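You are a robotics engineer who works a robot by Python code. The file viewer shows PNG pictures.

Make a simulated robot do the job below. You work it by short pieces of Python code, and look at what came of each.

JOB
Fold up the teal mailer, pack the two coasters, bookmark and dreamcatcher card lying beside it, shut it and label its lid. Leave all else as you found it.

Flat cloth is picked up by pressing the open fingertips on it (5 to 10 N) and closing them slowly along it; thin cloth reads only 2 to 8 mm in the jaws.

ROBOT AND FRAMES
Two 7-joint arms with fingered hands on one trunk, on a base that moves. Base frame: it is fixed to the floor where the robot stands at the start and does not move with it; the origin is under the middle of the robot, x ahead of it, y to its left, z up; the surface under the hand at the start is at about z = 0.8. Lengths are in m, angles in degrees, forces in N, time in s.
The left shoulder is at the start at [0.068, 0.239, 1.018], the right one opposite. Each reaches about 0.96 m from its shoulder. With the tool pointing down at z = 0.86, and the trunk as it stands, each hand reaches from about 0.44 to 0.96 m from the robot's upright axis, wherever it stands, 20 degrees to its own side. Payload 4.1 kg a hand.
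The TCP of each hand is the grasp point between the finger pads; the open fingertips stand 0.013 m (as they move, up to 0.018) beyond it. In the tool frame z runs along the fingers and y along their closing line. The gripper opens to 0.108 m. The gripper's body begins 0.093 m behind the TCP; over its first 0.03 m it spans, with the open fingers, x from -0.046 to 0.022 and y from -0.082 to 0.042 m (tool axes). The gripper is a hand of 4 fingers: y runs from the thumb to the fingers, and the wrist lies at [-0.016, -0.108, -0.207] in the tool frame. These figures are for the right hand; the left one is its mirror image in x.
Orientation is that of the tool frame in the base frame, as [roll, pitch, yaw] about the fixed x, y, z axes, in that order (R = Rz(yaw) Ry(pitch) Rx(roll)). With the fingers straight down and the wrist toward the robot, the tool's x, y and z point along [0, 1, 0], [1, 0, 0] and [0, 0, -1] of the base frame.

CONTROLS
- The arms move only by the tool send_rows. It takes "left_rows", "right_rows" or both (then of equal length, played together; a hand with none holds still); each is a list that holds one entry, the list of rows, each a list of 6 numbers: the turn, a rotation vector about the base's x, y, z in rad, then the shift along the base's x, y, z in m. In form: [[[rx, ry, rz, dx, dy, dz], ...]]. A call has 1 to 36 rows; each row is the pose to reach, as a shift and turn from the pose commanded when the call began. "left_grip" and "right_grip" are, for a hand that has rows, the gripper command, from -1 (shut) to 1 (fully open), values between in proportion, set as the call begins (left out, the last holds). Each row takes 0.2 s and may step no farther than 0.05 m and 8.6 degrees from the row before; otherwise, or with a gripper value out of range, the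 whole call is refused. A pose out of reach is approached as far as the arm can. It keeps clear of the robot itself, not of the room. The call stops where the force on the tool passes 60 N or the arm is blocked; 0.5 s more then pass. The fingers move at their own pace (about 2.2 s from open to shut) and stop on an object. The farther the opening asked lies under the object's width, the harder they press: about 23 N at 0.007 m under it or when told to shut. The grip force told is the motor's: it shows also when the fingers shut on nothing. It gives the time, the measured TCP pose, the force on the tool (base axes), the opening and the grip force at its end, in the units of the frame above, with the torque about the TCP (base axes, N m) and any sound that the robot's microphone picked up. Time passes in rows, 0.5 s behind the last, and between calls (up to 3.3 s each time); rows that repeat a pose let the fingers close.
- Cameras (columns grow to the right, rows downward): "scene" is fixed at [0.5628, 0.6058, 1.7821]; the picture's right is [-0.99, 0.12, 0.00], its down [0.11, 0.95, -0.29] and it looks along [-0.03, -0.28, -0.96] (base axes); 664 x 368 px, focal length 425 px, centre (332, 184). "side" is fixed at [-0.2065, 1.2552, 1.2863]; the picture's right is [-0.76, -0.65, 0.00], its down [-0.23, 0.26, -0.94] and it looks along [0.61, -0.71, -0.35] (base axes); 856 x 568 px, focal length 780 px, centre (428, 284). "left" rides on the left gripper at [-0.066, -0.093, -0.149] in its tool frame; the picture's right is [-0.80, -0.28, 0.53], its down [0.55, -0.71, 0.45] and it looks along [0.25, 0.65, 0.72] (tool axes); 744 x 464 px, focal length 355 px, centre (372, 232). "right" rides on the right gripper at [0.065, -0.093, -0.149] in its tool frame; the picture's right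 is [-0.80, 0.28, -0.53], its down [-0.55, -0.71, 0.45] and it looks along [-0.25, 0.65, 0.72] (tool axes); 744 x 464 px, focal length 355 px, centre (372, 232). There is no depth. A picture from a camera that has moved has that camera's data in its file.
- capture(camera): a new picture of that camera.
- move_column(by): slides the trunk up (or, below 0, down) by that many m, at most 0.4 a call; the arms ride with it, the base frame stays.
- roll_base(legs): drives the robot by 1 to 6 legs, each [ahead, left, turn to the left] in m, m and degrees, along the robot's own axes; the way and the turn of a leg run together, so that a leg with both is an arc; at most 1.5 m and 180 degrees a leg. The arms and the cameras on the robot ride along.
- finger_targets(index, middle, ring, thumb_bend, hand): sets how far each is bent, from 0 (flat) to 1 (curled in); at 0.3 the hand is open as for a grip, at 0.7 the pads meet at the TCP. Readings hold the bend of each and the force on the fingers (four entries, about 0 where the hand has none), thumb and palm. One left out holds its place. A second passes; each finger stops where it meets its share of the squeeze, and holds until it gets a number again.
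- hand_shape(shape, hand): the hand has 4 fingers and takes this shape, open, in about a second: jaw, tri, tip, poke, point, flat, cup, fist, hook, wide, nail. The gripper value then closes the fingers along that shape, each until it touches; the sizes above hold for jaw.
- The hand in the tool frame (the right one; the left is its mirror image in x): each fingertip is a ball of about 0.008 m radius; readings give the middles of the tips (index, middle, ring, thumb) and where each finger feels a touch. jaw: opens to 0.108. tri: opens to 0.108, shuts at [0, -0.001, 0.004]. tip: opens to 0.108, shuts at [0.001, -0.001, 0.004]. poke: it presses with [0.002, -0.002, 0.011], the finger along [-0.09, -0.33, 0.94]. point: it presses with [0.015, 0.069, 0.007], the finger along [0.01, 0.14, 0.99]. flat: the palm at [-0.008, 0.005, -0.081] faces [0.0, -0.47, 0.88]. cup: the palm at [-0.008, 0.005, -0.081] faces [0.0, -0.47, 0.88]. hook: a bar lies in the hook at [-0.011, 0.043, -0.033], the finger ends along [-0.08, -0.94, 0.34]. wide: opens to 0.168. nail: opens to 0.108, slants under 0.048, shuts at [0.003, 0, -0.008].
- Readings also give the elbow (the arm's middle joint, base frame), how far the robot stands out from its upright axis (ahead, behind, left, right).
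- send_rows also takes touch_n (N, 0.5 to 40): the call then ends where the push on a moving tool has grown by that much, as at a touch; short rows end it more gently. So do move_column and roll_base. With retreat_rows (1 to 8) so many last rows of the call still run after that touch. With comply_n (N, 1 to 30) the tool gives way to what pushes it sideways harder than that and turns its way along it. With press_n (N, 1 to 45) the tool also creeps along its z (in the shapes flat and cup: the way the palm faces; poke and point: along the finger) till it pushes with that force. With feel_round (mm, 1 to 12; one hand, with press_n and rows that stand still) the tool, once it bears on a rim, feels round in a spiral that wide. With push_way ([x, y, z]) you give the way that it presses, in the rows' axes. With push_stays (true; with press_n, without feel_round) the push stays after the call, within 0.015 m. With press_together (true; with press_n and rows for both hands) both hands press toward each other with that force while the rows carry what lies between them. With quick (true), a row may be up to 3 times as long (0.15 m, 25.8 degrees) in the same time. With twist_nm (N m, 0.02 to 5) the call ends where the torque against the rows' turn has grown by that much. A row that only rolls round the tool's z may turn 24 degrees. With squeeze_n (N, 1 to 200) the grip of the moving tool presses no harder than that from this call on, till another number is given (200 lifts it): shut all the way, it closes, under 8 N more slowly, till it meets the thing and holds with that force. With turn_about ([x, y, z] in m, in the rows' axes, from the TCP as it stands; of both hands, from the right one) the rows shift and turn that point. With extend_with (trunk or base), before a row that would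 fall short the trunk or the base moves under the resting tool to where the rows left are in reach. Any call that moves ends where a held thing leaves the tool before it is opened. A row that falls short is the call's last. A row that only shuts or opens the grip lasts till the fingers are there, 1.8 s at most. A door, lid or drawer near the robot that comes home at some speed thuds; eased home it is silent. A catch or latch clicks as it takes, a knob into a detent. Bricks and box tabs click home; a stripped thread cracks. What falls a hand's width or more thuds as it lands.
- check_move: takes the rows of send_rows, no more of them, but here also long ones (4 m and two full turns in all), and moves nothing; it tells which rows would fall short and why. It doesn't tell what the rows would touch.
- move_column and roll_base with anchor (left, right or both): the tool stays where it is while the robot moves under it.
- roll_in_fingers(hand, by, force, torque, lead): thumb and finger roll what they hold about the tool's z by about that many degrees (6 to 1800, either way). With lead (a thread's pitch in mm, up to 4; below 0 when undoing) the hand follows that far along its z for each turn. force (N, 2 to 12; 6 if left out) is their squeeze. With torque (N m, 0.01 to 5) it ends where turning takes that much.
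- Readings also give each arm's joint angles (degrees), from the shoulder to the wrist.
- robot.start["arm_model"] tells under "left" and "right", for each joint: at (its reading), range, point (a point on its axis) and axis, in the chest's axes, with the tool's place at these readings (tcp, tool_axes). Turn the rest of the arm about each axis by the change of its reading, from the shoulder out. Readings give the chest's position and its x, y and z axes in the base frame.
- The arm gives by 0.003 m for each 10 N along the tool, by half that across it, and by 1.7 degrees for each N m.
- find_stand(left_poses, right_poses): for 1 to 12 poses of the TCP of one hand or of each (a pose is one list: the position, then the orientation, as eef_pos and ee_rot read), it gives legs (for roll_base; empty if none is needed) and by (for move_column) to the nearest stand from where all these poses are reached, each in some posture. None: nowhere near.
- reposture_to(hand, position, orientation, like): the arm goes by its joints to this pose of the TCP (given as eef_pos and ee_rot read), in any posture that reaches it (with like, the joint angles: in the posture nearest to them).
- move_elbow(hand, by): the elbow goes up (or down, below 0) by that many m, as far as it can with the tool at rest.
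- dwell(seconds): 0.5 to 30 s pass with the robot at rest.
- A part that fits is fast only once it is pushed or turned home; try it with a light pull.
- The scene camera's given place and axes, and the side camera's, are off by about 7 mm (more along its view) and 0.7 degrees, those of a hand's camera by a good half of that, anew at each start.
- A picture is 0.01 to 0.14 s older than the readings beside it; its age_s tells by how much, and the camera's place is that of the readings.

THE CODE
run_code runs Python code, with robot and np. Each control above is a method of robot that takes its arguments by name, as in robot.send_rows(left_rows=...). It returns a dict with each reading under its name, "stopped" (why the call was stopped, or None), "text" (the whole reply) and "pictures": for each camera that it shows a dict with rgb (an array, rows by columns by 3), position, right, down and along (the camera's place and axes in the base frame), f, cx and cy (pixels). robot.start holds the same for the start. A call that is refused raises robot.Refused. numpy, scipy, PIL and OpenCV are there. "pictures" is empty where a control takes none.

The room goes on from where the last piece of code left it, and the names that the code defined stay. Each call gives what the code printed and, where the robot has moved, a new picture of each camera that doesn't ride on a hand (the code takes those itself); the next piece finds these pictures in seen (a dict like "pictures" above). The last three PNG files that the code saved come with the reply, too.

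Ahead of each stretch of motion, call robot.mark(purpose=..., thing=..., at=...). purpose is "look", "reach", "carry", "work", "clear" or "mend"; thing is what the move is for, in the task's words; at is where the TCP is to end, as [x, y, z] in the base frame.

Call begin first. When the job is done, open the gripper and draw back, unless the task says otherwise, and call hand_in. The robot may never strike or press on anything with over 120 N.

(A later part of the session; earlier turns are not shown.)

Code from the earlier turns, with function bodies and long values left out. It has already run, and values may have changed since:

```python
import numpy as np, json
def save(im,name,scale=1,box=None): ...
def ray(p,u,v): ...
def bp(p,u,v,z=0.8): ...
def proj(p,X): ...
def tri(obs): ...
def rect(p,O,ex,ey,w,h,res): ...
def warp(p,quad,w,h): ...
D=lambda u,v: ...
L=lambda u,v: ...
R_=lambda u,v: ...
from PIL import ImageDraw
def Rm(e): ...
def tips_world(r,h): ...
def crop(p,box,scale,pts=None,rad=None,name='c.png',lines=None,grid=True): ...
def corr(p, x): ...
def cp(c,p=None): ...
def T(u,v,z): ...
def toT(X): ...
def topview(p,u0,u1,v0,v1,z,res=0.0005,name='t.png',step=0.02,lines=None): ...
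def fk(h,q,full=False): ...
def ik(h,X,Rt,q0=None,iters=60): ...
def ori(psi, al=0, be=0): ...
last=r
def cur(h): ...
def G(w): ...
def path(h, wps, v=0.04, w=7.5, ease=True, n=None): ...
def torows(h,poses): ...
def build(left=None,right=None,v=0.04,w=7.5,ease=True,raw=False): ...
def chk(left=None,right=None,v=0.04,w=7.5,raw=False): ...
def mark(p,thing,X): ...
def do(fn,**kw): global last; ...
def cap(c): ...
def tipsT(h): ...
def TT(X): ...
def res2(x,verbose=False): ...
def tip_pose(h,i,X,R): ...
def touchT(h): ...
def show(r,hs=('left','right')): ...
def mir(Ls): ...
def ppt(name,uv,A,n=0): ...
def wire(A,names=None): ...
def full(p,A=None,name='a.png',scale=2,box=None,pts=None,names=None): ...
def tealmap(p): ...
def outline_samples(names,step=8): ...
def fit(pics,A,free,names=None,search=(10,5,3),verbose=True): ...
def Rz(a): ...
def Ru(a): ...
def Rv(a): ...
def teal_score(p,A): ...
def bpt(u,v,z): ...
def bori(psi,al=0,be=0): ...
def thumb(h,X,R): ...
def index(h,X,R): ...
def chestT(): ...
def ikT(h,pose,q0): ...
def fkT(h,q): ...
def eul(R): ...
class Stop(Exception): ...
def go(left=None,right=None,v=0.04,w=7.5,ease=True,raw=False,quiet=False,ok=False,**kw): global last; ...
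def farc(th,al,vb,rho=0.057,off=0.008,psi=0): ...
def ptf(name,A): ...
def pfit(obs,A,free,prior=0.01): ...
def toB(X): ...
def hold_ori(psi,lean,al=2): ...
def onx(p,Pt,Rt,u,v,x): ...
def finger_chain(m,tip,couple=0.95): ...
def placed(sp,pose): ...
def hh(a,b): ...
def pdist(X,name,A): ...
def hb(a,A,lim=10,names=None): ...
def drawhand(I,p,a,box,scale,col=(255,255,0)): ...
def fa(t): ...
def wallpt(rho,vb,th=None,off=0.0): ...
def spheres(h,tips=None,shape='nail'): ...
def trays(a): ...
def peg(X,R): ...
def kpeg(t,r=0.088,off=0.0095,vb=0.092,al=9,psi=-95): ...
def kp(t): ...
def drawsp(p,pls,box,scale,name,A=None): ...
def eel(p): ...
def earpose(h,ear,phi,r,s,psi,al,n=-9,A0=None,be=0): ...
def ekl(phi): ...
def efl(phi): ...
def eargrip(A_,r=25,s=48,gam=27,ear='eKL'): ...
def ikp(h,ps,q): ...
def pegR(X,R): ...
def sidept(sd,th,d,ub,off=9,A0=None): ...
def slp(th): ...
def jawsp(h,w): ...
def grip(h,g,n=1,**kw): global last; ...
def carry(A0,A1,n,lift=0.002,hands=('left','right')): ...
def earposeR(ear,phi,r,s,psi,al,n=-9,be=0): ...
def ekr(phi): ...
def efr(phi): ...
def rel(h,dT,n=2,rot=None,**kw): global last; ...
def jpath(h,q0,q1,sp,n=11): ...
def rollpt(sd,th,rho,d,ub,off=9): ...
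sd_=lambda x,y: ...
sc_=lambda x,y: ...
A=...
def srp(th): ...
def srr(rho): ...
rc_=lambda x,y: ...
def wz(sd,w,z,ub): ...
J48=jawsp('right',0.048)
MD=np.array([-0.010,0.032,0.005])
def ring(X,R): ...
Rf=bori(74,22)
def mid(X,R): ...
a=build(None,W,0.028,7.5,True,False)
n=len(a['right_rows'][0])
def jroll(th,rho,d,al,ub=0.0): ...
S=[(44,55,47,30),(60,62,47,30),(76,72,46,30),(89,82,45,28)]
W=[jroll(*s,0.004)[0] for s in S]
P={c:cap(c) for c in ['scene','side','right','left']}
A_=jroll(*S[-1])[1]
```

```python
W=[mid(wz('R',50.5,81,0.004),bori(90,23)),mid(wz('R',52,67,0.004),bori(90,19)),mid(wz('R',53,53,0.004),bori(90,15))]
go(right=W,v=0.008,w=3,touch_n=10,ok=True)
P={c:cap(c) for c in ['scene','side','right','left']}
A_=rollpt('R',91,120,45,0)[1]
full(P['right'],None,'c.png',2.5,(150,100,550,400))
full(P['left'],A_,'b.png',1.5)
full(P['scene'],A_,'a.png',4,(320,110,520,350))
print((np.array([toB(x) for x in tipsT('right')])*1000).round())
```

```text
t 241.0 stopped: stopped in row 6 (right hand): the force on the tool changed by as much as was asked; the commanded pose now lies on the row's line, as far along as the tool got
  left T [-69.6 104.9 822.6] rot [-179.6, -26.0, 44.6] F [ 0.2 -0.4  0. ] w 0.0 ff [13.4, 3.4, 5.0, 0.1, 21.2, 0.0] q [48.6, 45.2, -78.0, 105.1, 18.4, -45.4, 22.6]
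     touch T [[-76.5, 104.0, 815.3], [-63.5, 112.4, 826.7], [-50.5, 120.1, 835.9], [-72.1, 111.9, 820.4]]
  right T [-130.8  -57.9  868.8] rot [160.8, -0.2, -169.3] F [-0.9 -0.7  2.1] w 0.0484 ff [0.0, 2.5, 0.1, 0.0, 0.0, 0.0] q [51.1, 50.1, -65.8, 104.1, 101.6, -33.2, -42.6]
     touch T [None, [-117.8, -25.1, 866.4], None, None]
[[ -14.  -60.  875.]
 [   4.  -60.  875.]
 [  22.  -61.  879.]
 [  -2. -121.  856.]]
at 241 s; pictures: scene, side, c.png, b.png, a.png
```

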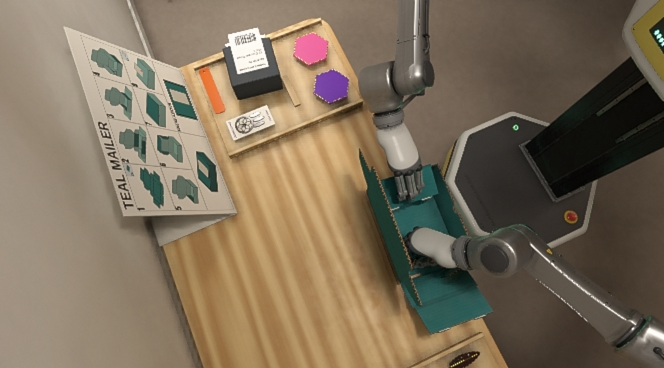

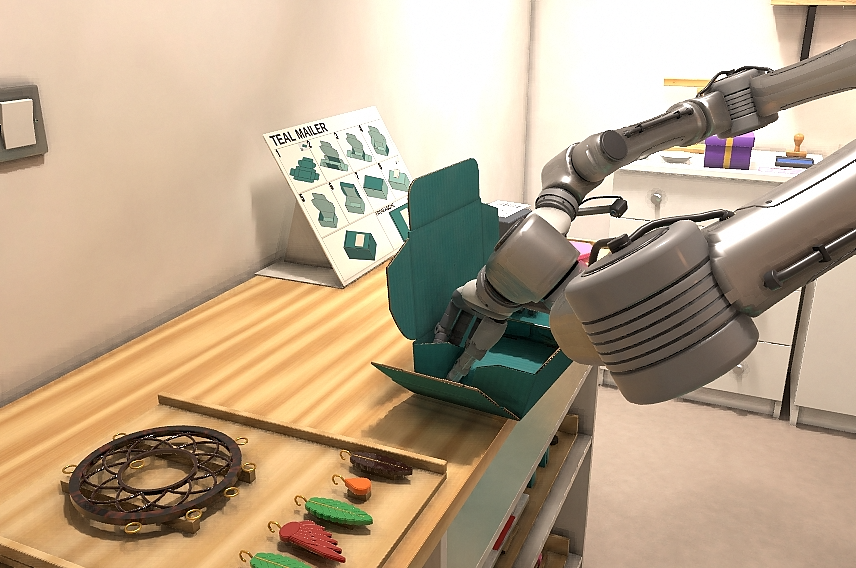

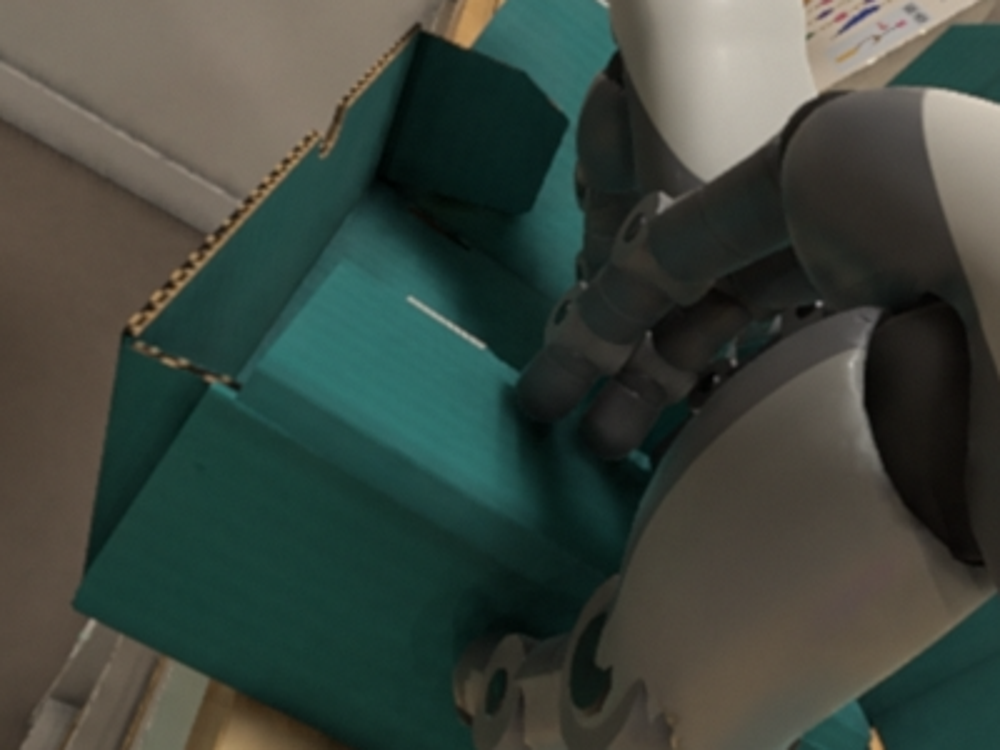

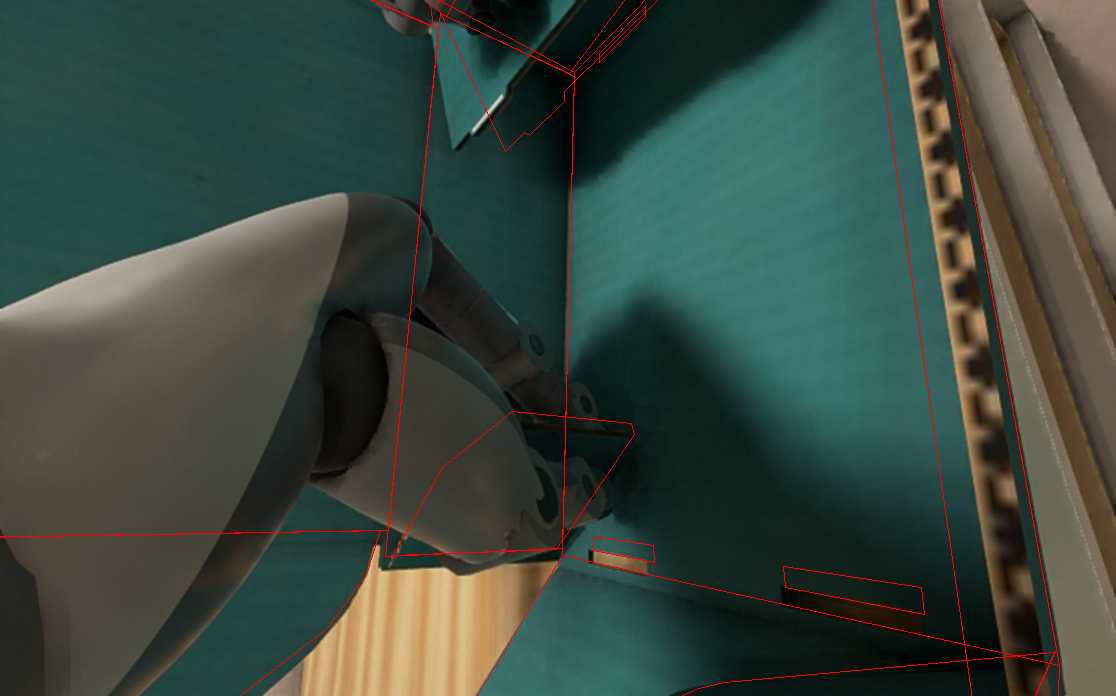

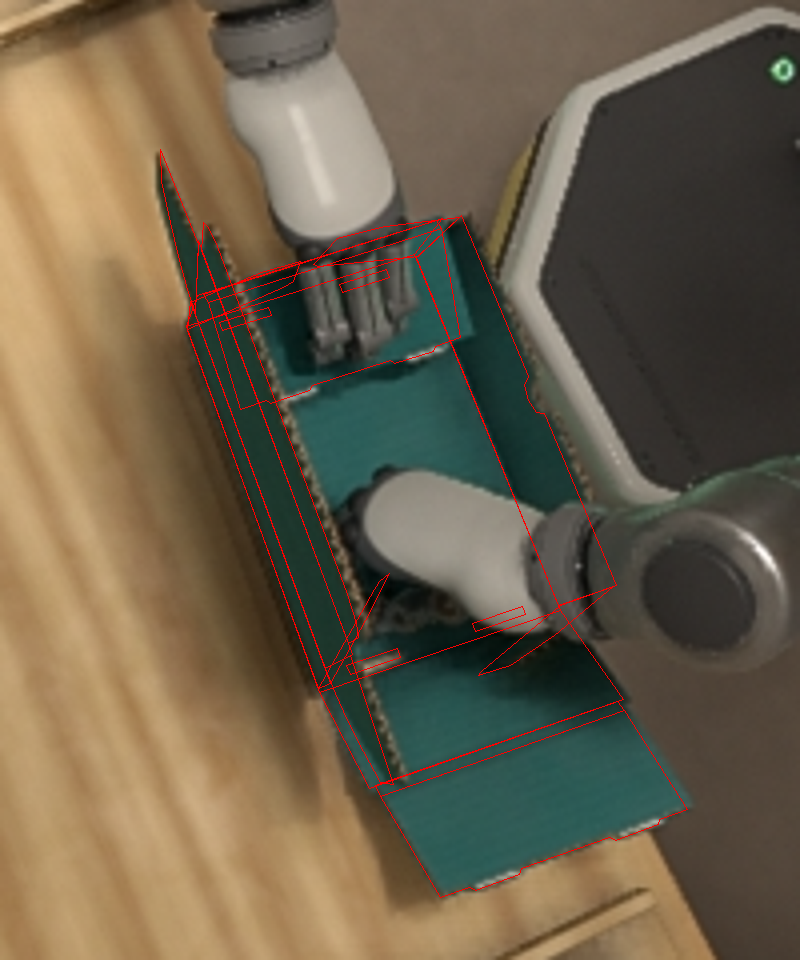

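```python
rc_=lambda x,y:np.array([150+x/2.5,100+y/2.5])
obs=[(P['right'],'base',(-74,-113),rc_(78,604)),(P['right'],'oR',(-74,-183),rc_(217,385)),(P['right'],'F',(-142.5,-110.5),rc_(131,335)),(P['right'],'iR',(-70.5,-190),rc_(258,367)),(P['right'],'iR',(-67.5,-256.5),rc_(345,262)),(P['right'],'F',(-142.5,110.5),rc_(420,28)),(P['right'],'base',(-74,113),rc_(378,182)),
 (P['left'],'iR',(67.5,-256.5),np.array([456,148])/1.5),(P['scene'],'iR',(-67.5,-256.5),sc_(474,335)),(P['scene'],'iL',(-67.5,256.5),sc_(693,805)),(P['scene'],'iL',(67.5,256.5),sc_(446,897))]
A_=pfit(obs,dict(A,oR=91,tR=30,iR=75,F=77),['u','v','a','F','oR','tR','iR'])
box=(170,190,290,360);sc=7
I=crop(P['right'],box,sc,name=None);d=ImageDraw.Draw(I)
def dl(X,col): d.line([tuple((proj(P['right'],TT(x))-box[:2])*sc) for x in X],fill=col)
for ph,col in ((90,(255,255,0)),(100,(255,128,0)),(110,(255,0,255))): dl(ppt('eFR',[(-140,-110.5),(-137,-155)],dict(A_,eFR=ph)),col)
dl(ppt('oR',[(-74,-113),(-74,-183),(0,-183)],A_),(255,0,0));dl(ppt('iR',[(0,-190),(-70.5,-190),(-67.5,-256.5)],A_),(255,0,0));dl(ppt('F',[(-74,-110.5),(-142.5,-110.5),(-142.5,0)],A_),(255,0,0))
I.save('a.png');crop(P['right'],box,sc,name='b.png')
full(P['side'],A_,'c.png',6,(480,280,580,360))
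```

```text
{'u': np.float64(-116.3), 'v': np.float64(34.9), 'a': np.float64(-5.8), 'F': np.float64(76.3), 'oR': np.float64(88.5), 'tR': np.float64(55.8), 'iR': np.float64(48.7)} res [-1.3 -0.3  0.2  2.4 -0.3  0.3  1.2 -0.1  0.5 -1.1  1.5 -3.  -1.9 -2.9
  2.  -0.4 -0.3  1.  -0.7  2.  -0.7  1.2]
at 241 s; pictures: a.png, b.png, c.png
```

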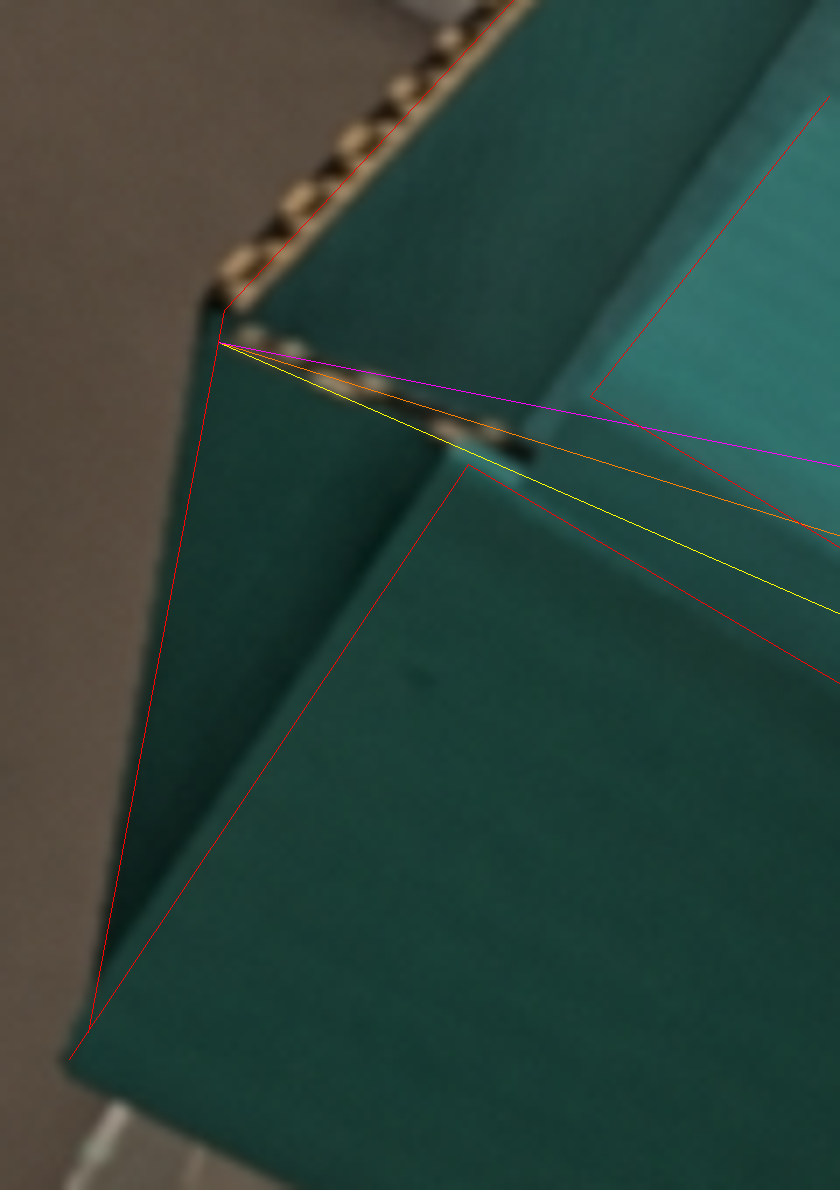

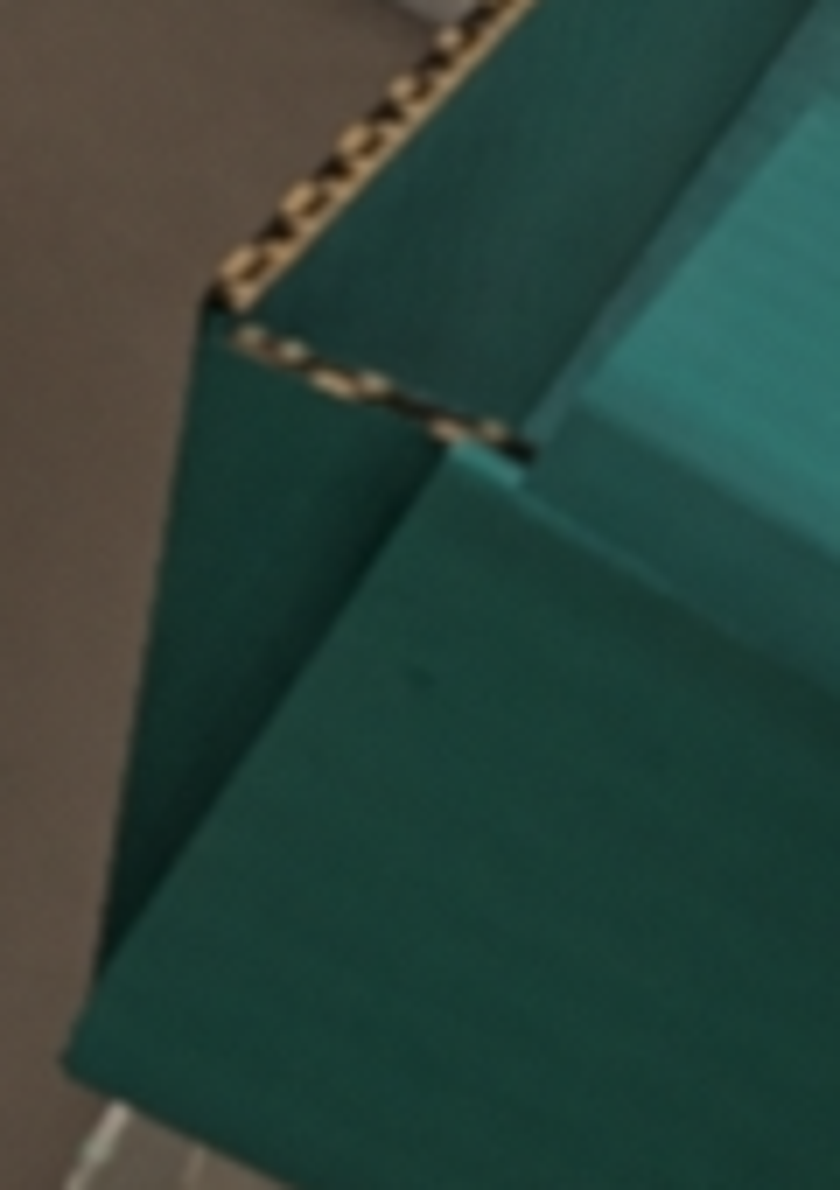

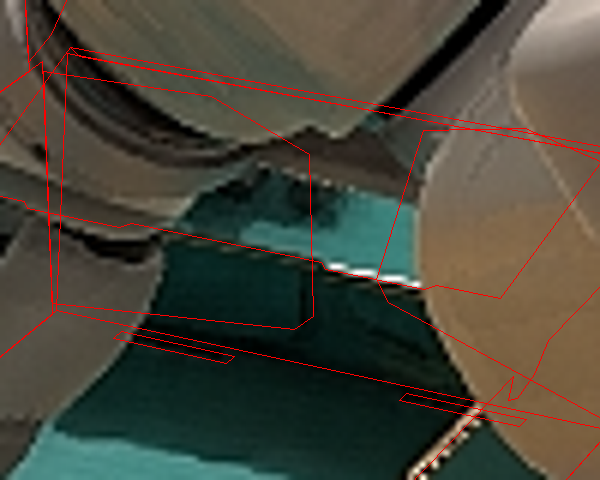

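```python
for c in ['scene','side','left','right']:
    cap(c)
print(P.keys())
from PIL import Image
def sv(p,name,s=2):
    im=Image.fromarray(p['rgb']); im=im.resize((im.width*s,im.height*s),Image.LANCZOS); im.save(name)
sv(P['scene'],'s.png');sv(P['side'],'d.png',2);sv(P['right'],'r.png')
print(last['text'])
```

```text
dict_keys(['scene', 'side', 'right', 'left'])
time: 241.0
left_eef_pos: [0.3672, 0.5318, 0.8226]
left_ee_rot: [-179.6, -26.0, 44.6]
left_contact_force: [0.3, -0.3, 0.0]
left_wrist_torque: [-0.05, 0.06, -0.04]
left_gripper_width: 0.0
left_gripper_force: 22.9
left_shape: jaw
left_bend: [0.71, 0.72, 0.72, 0.67]
left_finger forces: [13.4, 3.4, 5.0, 0.1, 21.2, 0.0]
left_fingertips: [[-0.0083, 0.0013, 0.0046], [0.0101, 0.0025, 0.0007], [0.0274, 0.0, -0.001], [0.0005, -0.0121, 0.0035]]
left_touch: [[-0.0091, -0.0024, 0.0037], [0.0098, -0.0039, 0.0002], [0.0274, -0.0046, -0.0014], [0.0, -0.0074, 0.0025]]
left_joint angles: [48.6, 45.2, -78.0, 105.1, 18.4, -45.4, 22.6]
left_elbow: [-0.0135, 0.7768, 1.0857]
right_eef_pos: [0.3558, 0.3583, 0.8688]
right_ee_rot: [160.8, -0.2, -169.3]
right_contact_force: [-0.7, -0.9, 2.1]
right_wrist_torque: [0.04, -0.02, 0.0]
right_gripper_width: 0.0484
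right_gripper_force: 0.1
right_shape: jaw
right_bend: [0.52, 0.52, 0.52, 0.52]
right_finger forces: [0.0, 2.5, 0.1, 0.0, 0.0, 0.0]
right_fingertips: [[0.0092, 0.0315, 0.0042], [-0.0086, 0.0321, 0.0043], [-0.0267, 0.0329, 0.0004], [-0.003, -0.0317, 0.003]]
right_touch: [-, [-0.0094, 0.0313, 0.0134], -, -]
right_joint angles: [51.1, 50.1, -65.8, 104.1, 101.6, -33.2, -42.6]
right_elbow: [0.2572, -0.106, 1.1216]
right joints allow a turn about the tool's z of: [10.0, -170.0]
trunk travel left (down, up): [-0.759, 0.181]
robot x, y, heading: [-0.2237, 0.2426, 16.9]
stands out: [0.688, 0.289, 0.52, 0.544]
chest position: [-0.2178, 0.2432, 1.2524]
chest axes: [[0.9574, 0.2888, -0.0041], [-0.2888, 0.9574, 0.0001], [0.0039, 0.0011, 1.0]]
stopped in row 6 (right hand): the force on the tool changed by as much as was asked; the commanded pose now lies on the row's line, as far along as the tool got
at 241 s; pictures: s.png, d.png, r.png
```

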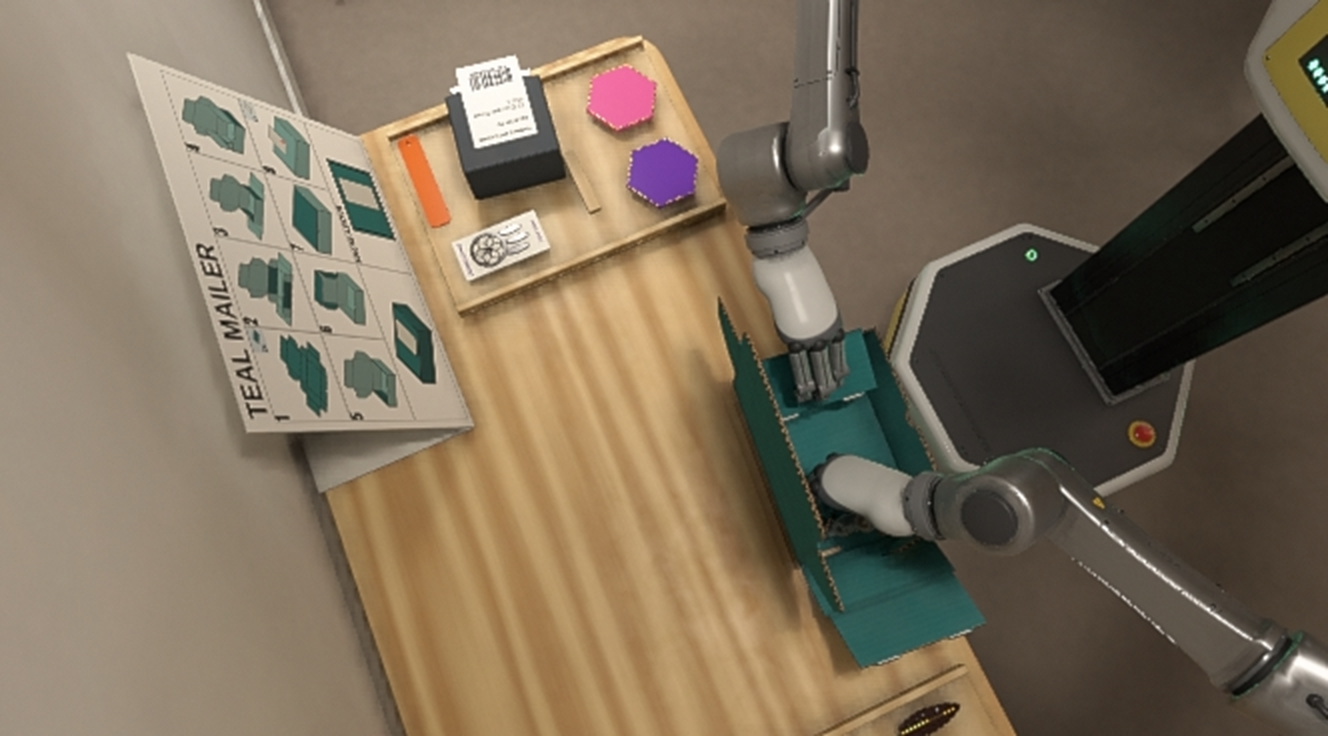

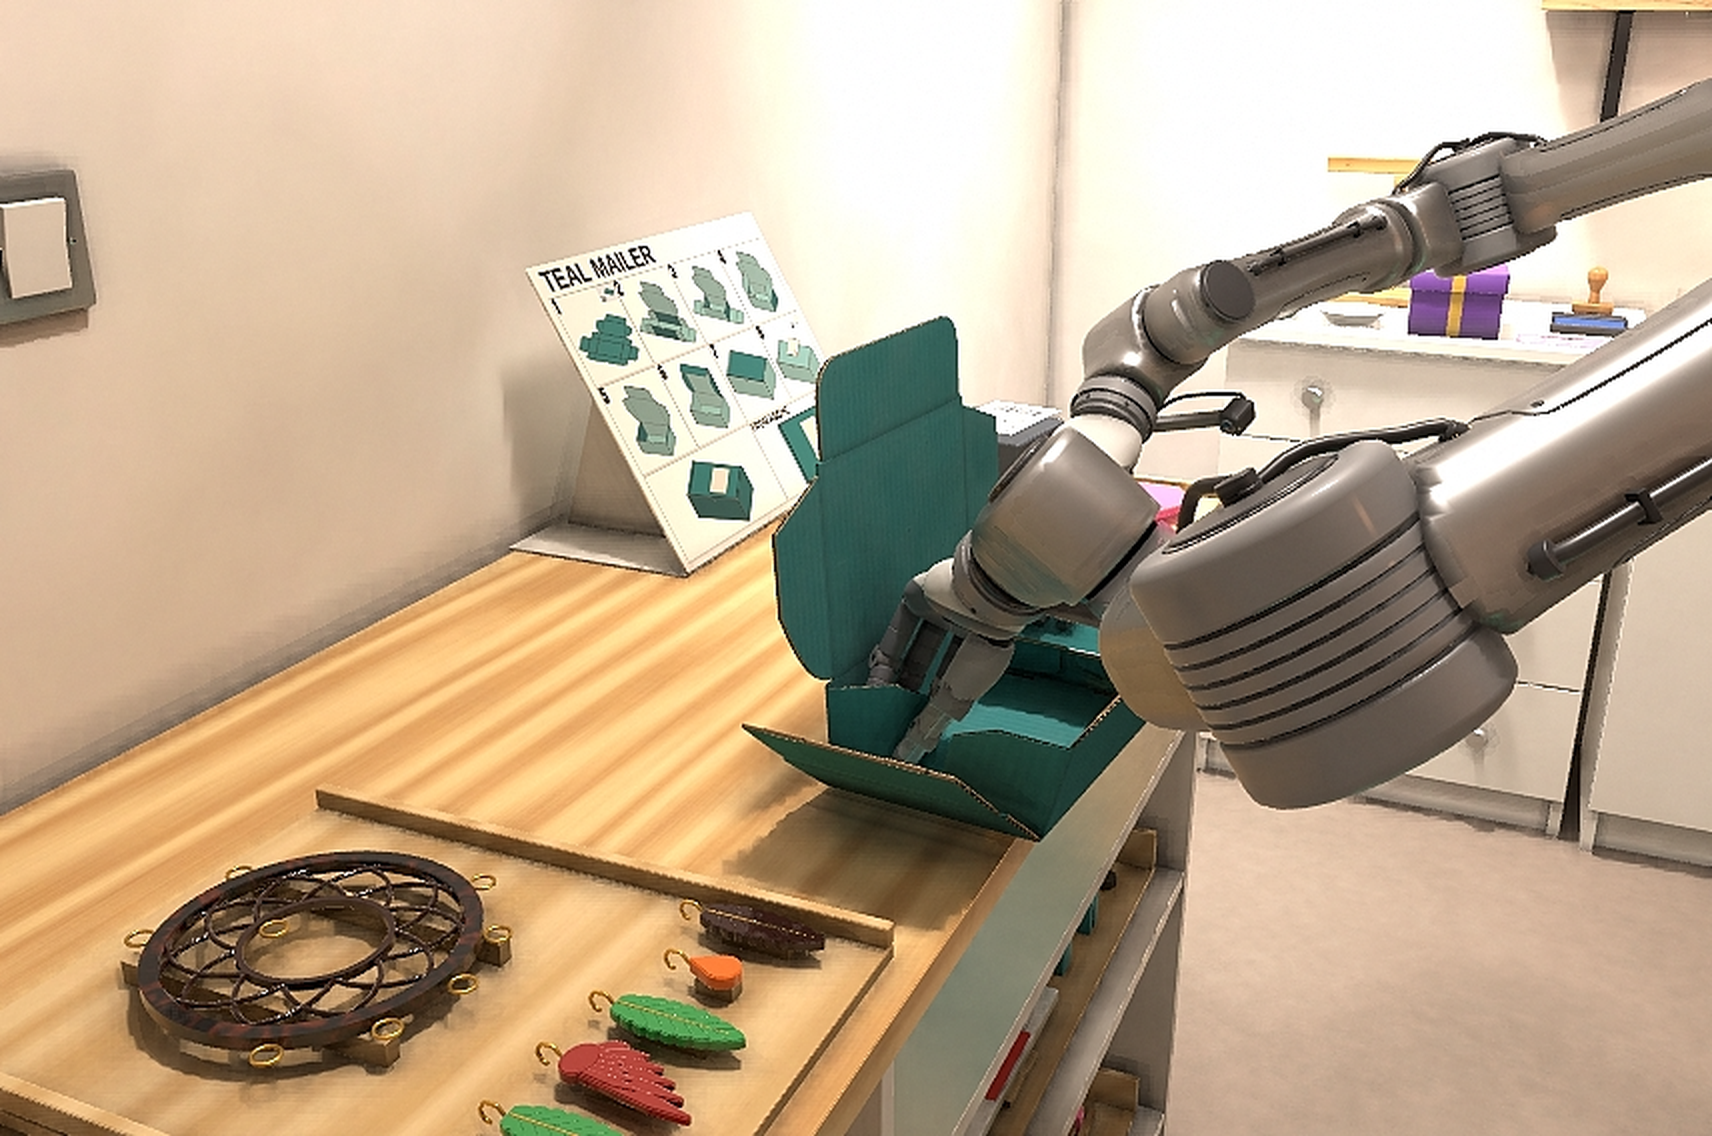

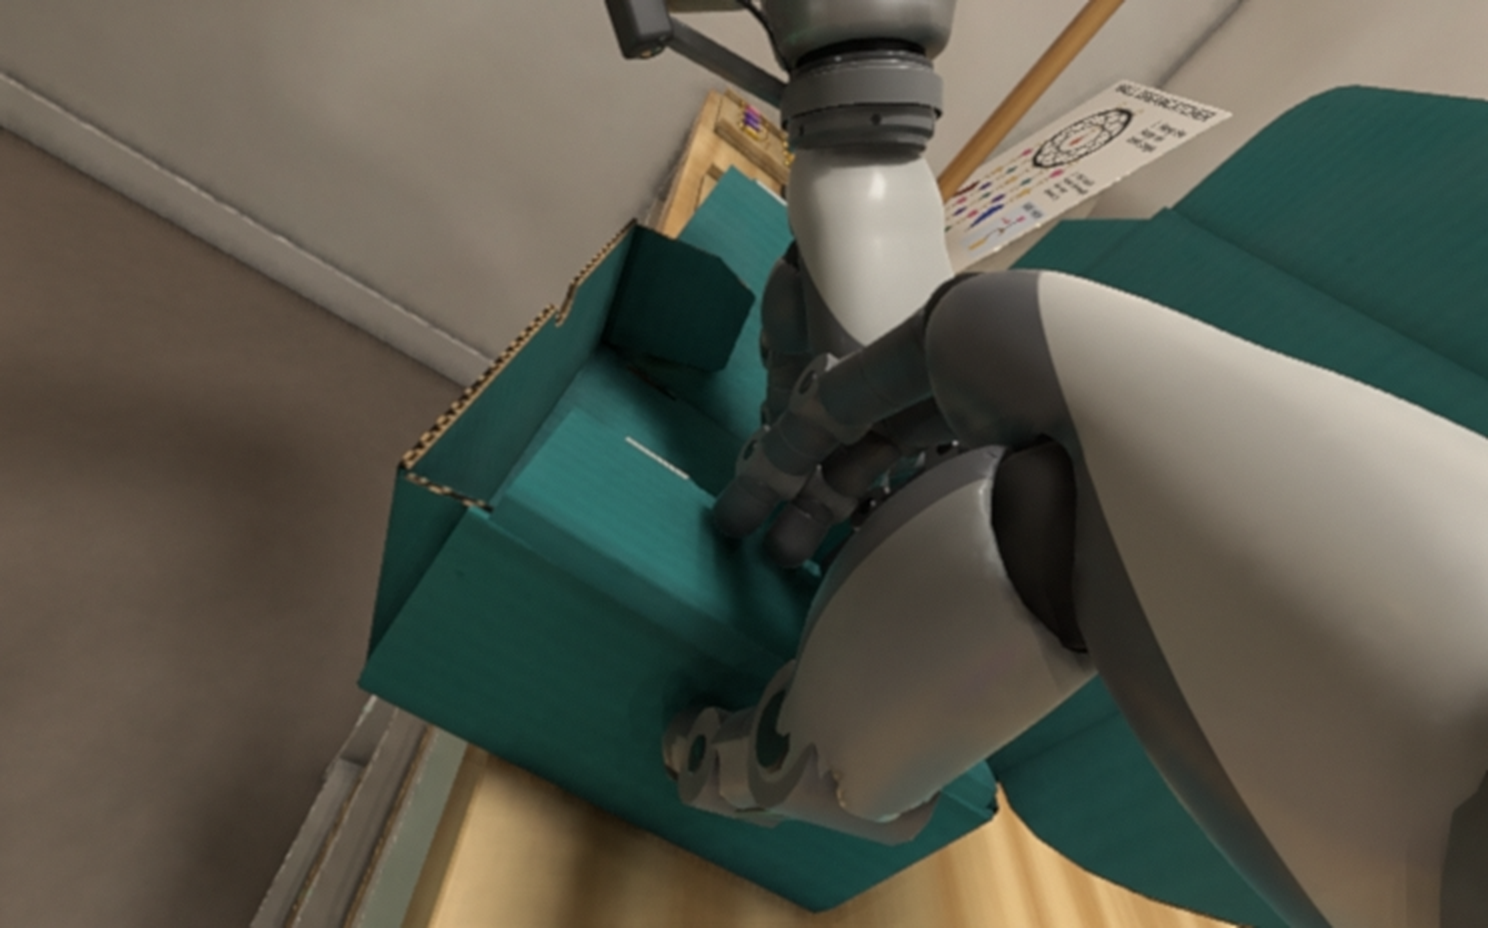

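```python
A=dict(A_)
sv(P['left'],'l.png')
crop(P['right'],(160,180,380,380),5,name='c.png')
full(P['left'],A,'a.png',2)
```

```text
at 241 s; pictures: l.png, c.png, a.png
```

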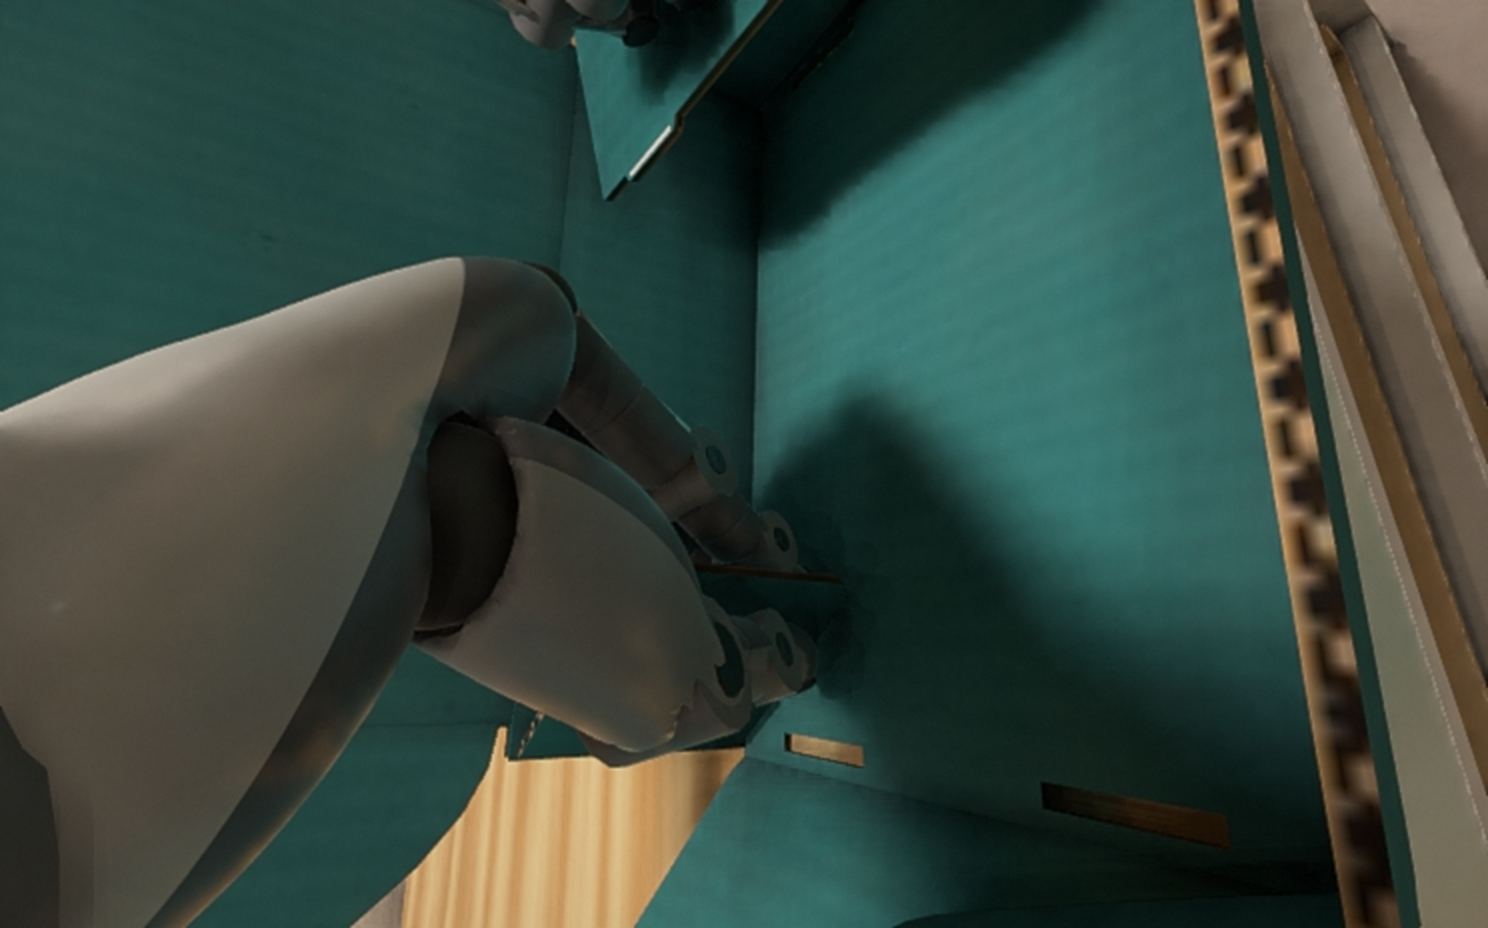

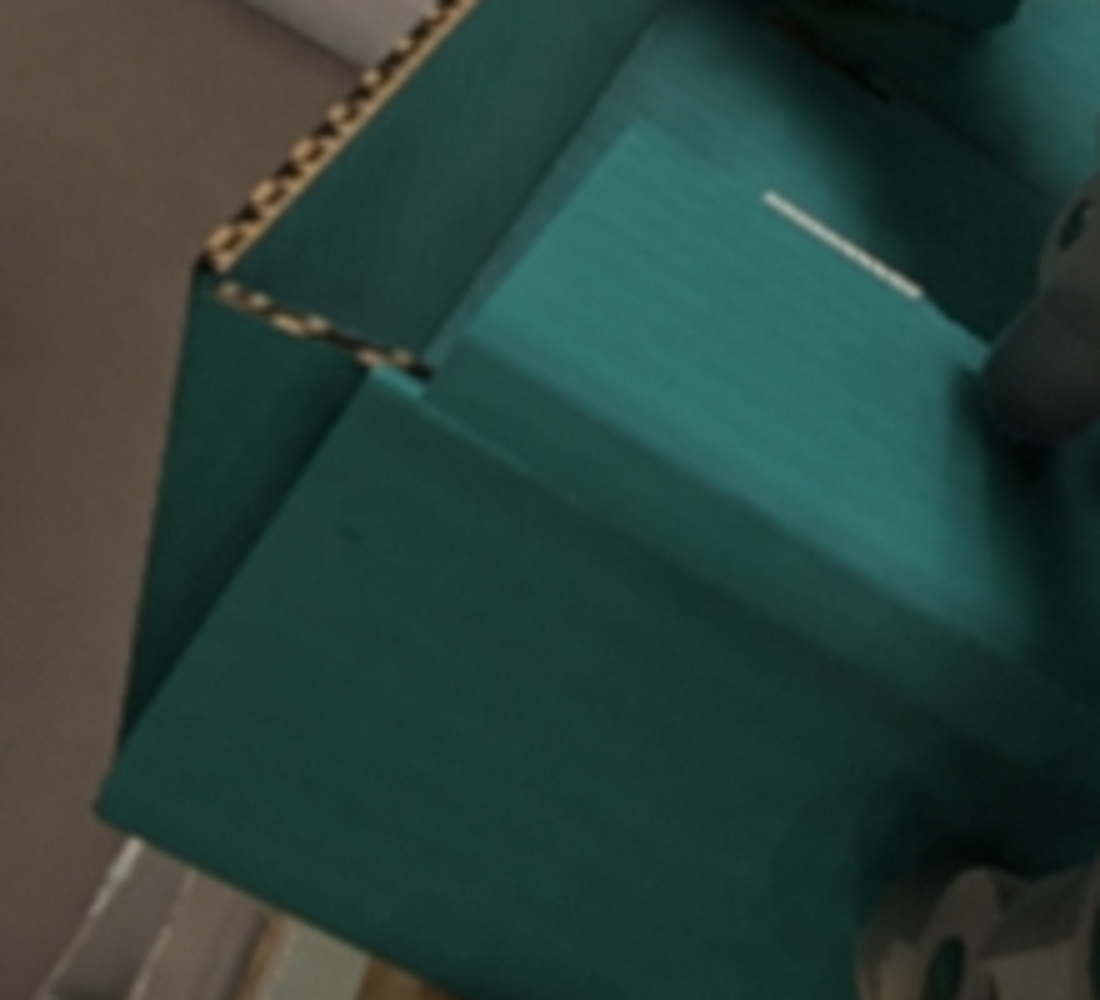

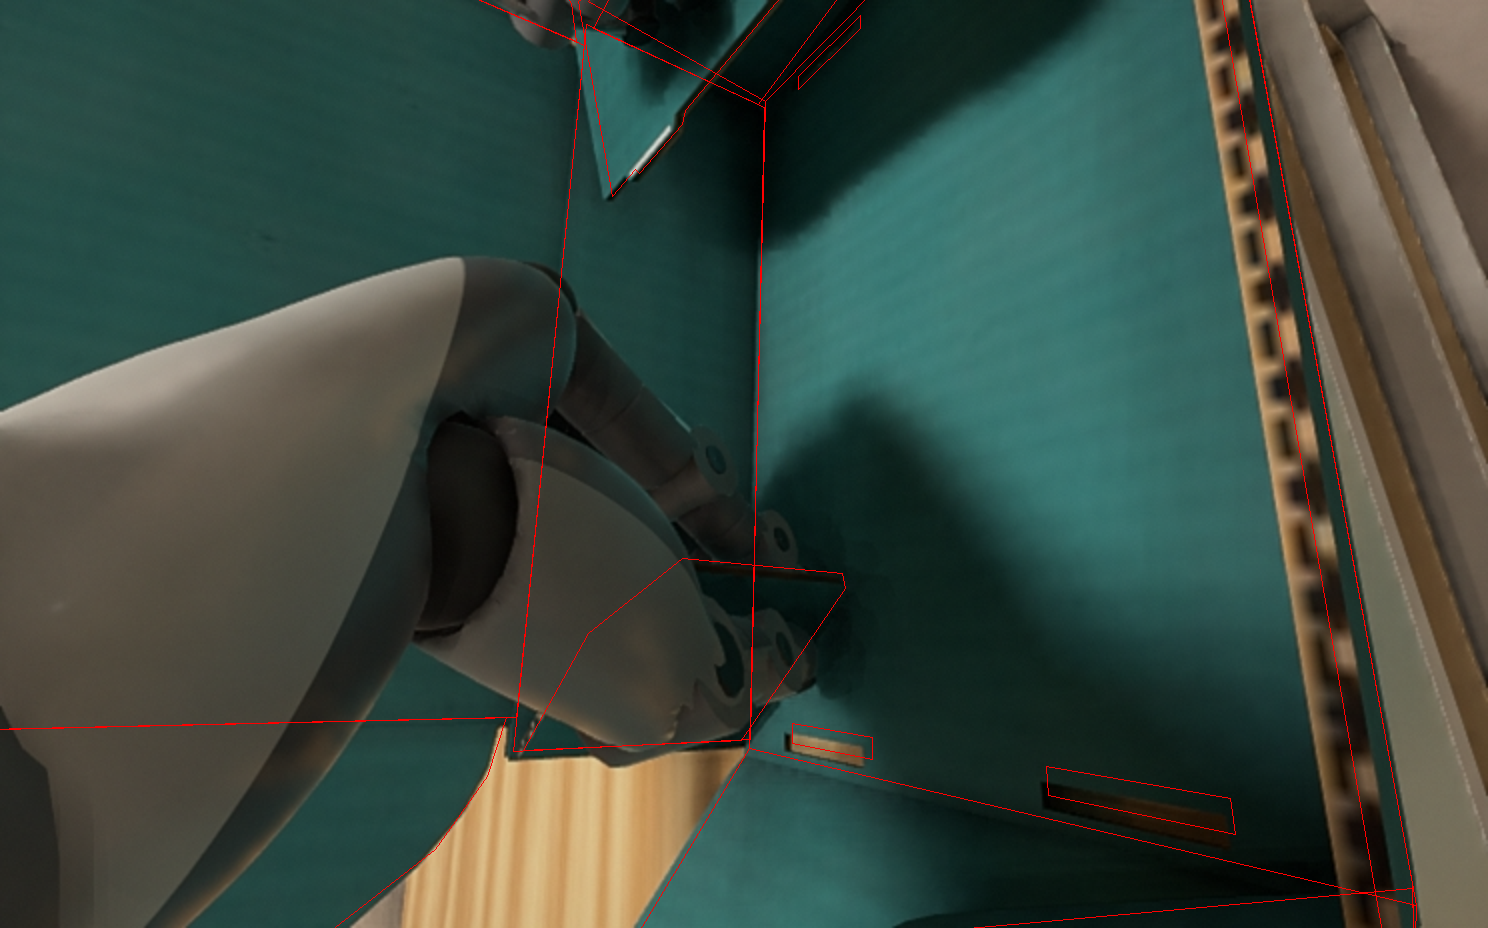

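```python
def tw(h='right',sd=-1):
    out=[]
    for X in tipsT(h):
        b=toB(X)
        out.append(np.round(b,1))
    return out
print(tipsT('right')); print([toB(X) for X in tipsT('right')])
X,R=cur('right'); print(X,eul(R))
print(bpt(0,0,0),bpt(0,-113,870),bpt(0,-113,0.87))
print(wz(-1,0,70,0))
```

```text
[[-0.13657975 -0.02594692  0.87522499]
 [-0.11881784 -0.02725953  0.87526574]
 [-0.10086512 -0.02972584  0.8791487 ]
 [-0.13096047 -0.08698057  0.85553141]]
[array([-0.01395385, -0.06256631,  0.87522499]), array([ 0.00384952, -0.06206767,  0.87526574]), array([ 0.0219599 , -0.06269737,  0.8791487 ]), array([-0.00216313, -0.12271331,  0.85553141])]
[-0.13079291 -0.05788063  0.8688    ] [160.8, -0.2000000000000003, -169.3]
[-0.11634188  0.03487809  0.        ] [ -11.59619358 -112.3804812   870.        ] [ -11.59619358 -112.3804812     0.87      ]
[-0.12782174 -0.07753727  0.871     ]
at 241 s; pictures: none, as the robot has not moved
```

```python
p0=P['right']
X,R=cur('right')
dv=bpt(0,1,0)-bpt(0,0,0); du=bpt(1,0,0)-bpt(0,0,0)
X1=X-0.002*dv+np.array([0,0,0.005])
mark('work','right inner wall of the mailer',X1)
r=go(right=[(X1,R)],v=0.004,right_grip=G(0.044))
print(last['right_finger forces'],last['right_contact_force'],[np.round(toB(x)*1000,1) for x in tipsT('right')])
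cap('right');cap('left')
crop(P['right'],(160,180,380,380),5,name='c.png')
crop(P['left'],(240,0,440,120),5,name='l.png')
```

```text
t 242.8 stopped: None
  left T [-69.5 105.  824.4] rot [-179.4, -26.2, 44.5] F [ 0.1 -0.1  0.4] w 0.0 ff [13.5, 3.2, 4.1, 0.0, 21.2, 0.1] q [48.6, 45.3, -78.1, 105.1, 18.5, -45.4, 22.5]
     touch T [[-76.5, 104.2, 816.9], [-62.9, 112.0, 828.3], [-51.2, 122.0, 837.3], [-71.0, 112.1, 820.7]]
  right T [-132.3  -61.2  873.6] rot [160.8, 0.0, -169.3] F [ 0.6 -0.1  1.5] w 0.0394 ff [0.0, 1.7, 0.1, 0.1, 0.4, 0.0] q [51.2, 50.8, -65.5, 104.8, 101.6, -33.4, -42.1]
     touch T [None, [-117.7, -33.0, 869.4], None, [-132.5, -77.7, 862.2]]
[0.0, 1.7, 0.1, 0.1, 0.4, 0.0] [0.6, 0.1, 1.5] [array([-15.1, -69.8, 878.6]), array([  4. , -68.5, 878.6]), array([ 21.6, -75.6, 882. ]), array([  -4.5, -122.7,  861.2])]
at 243 s; pictures: scene, side, c.png, l.png
```

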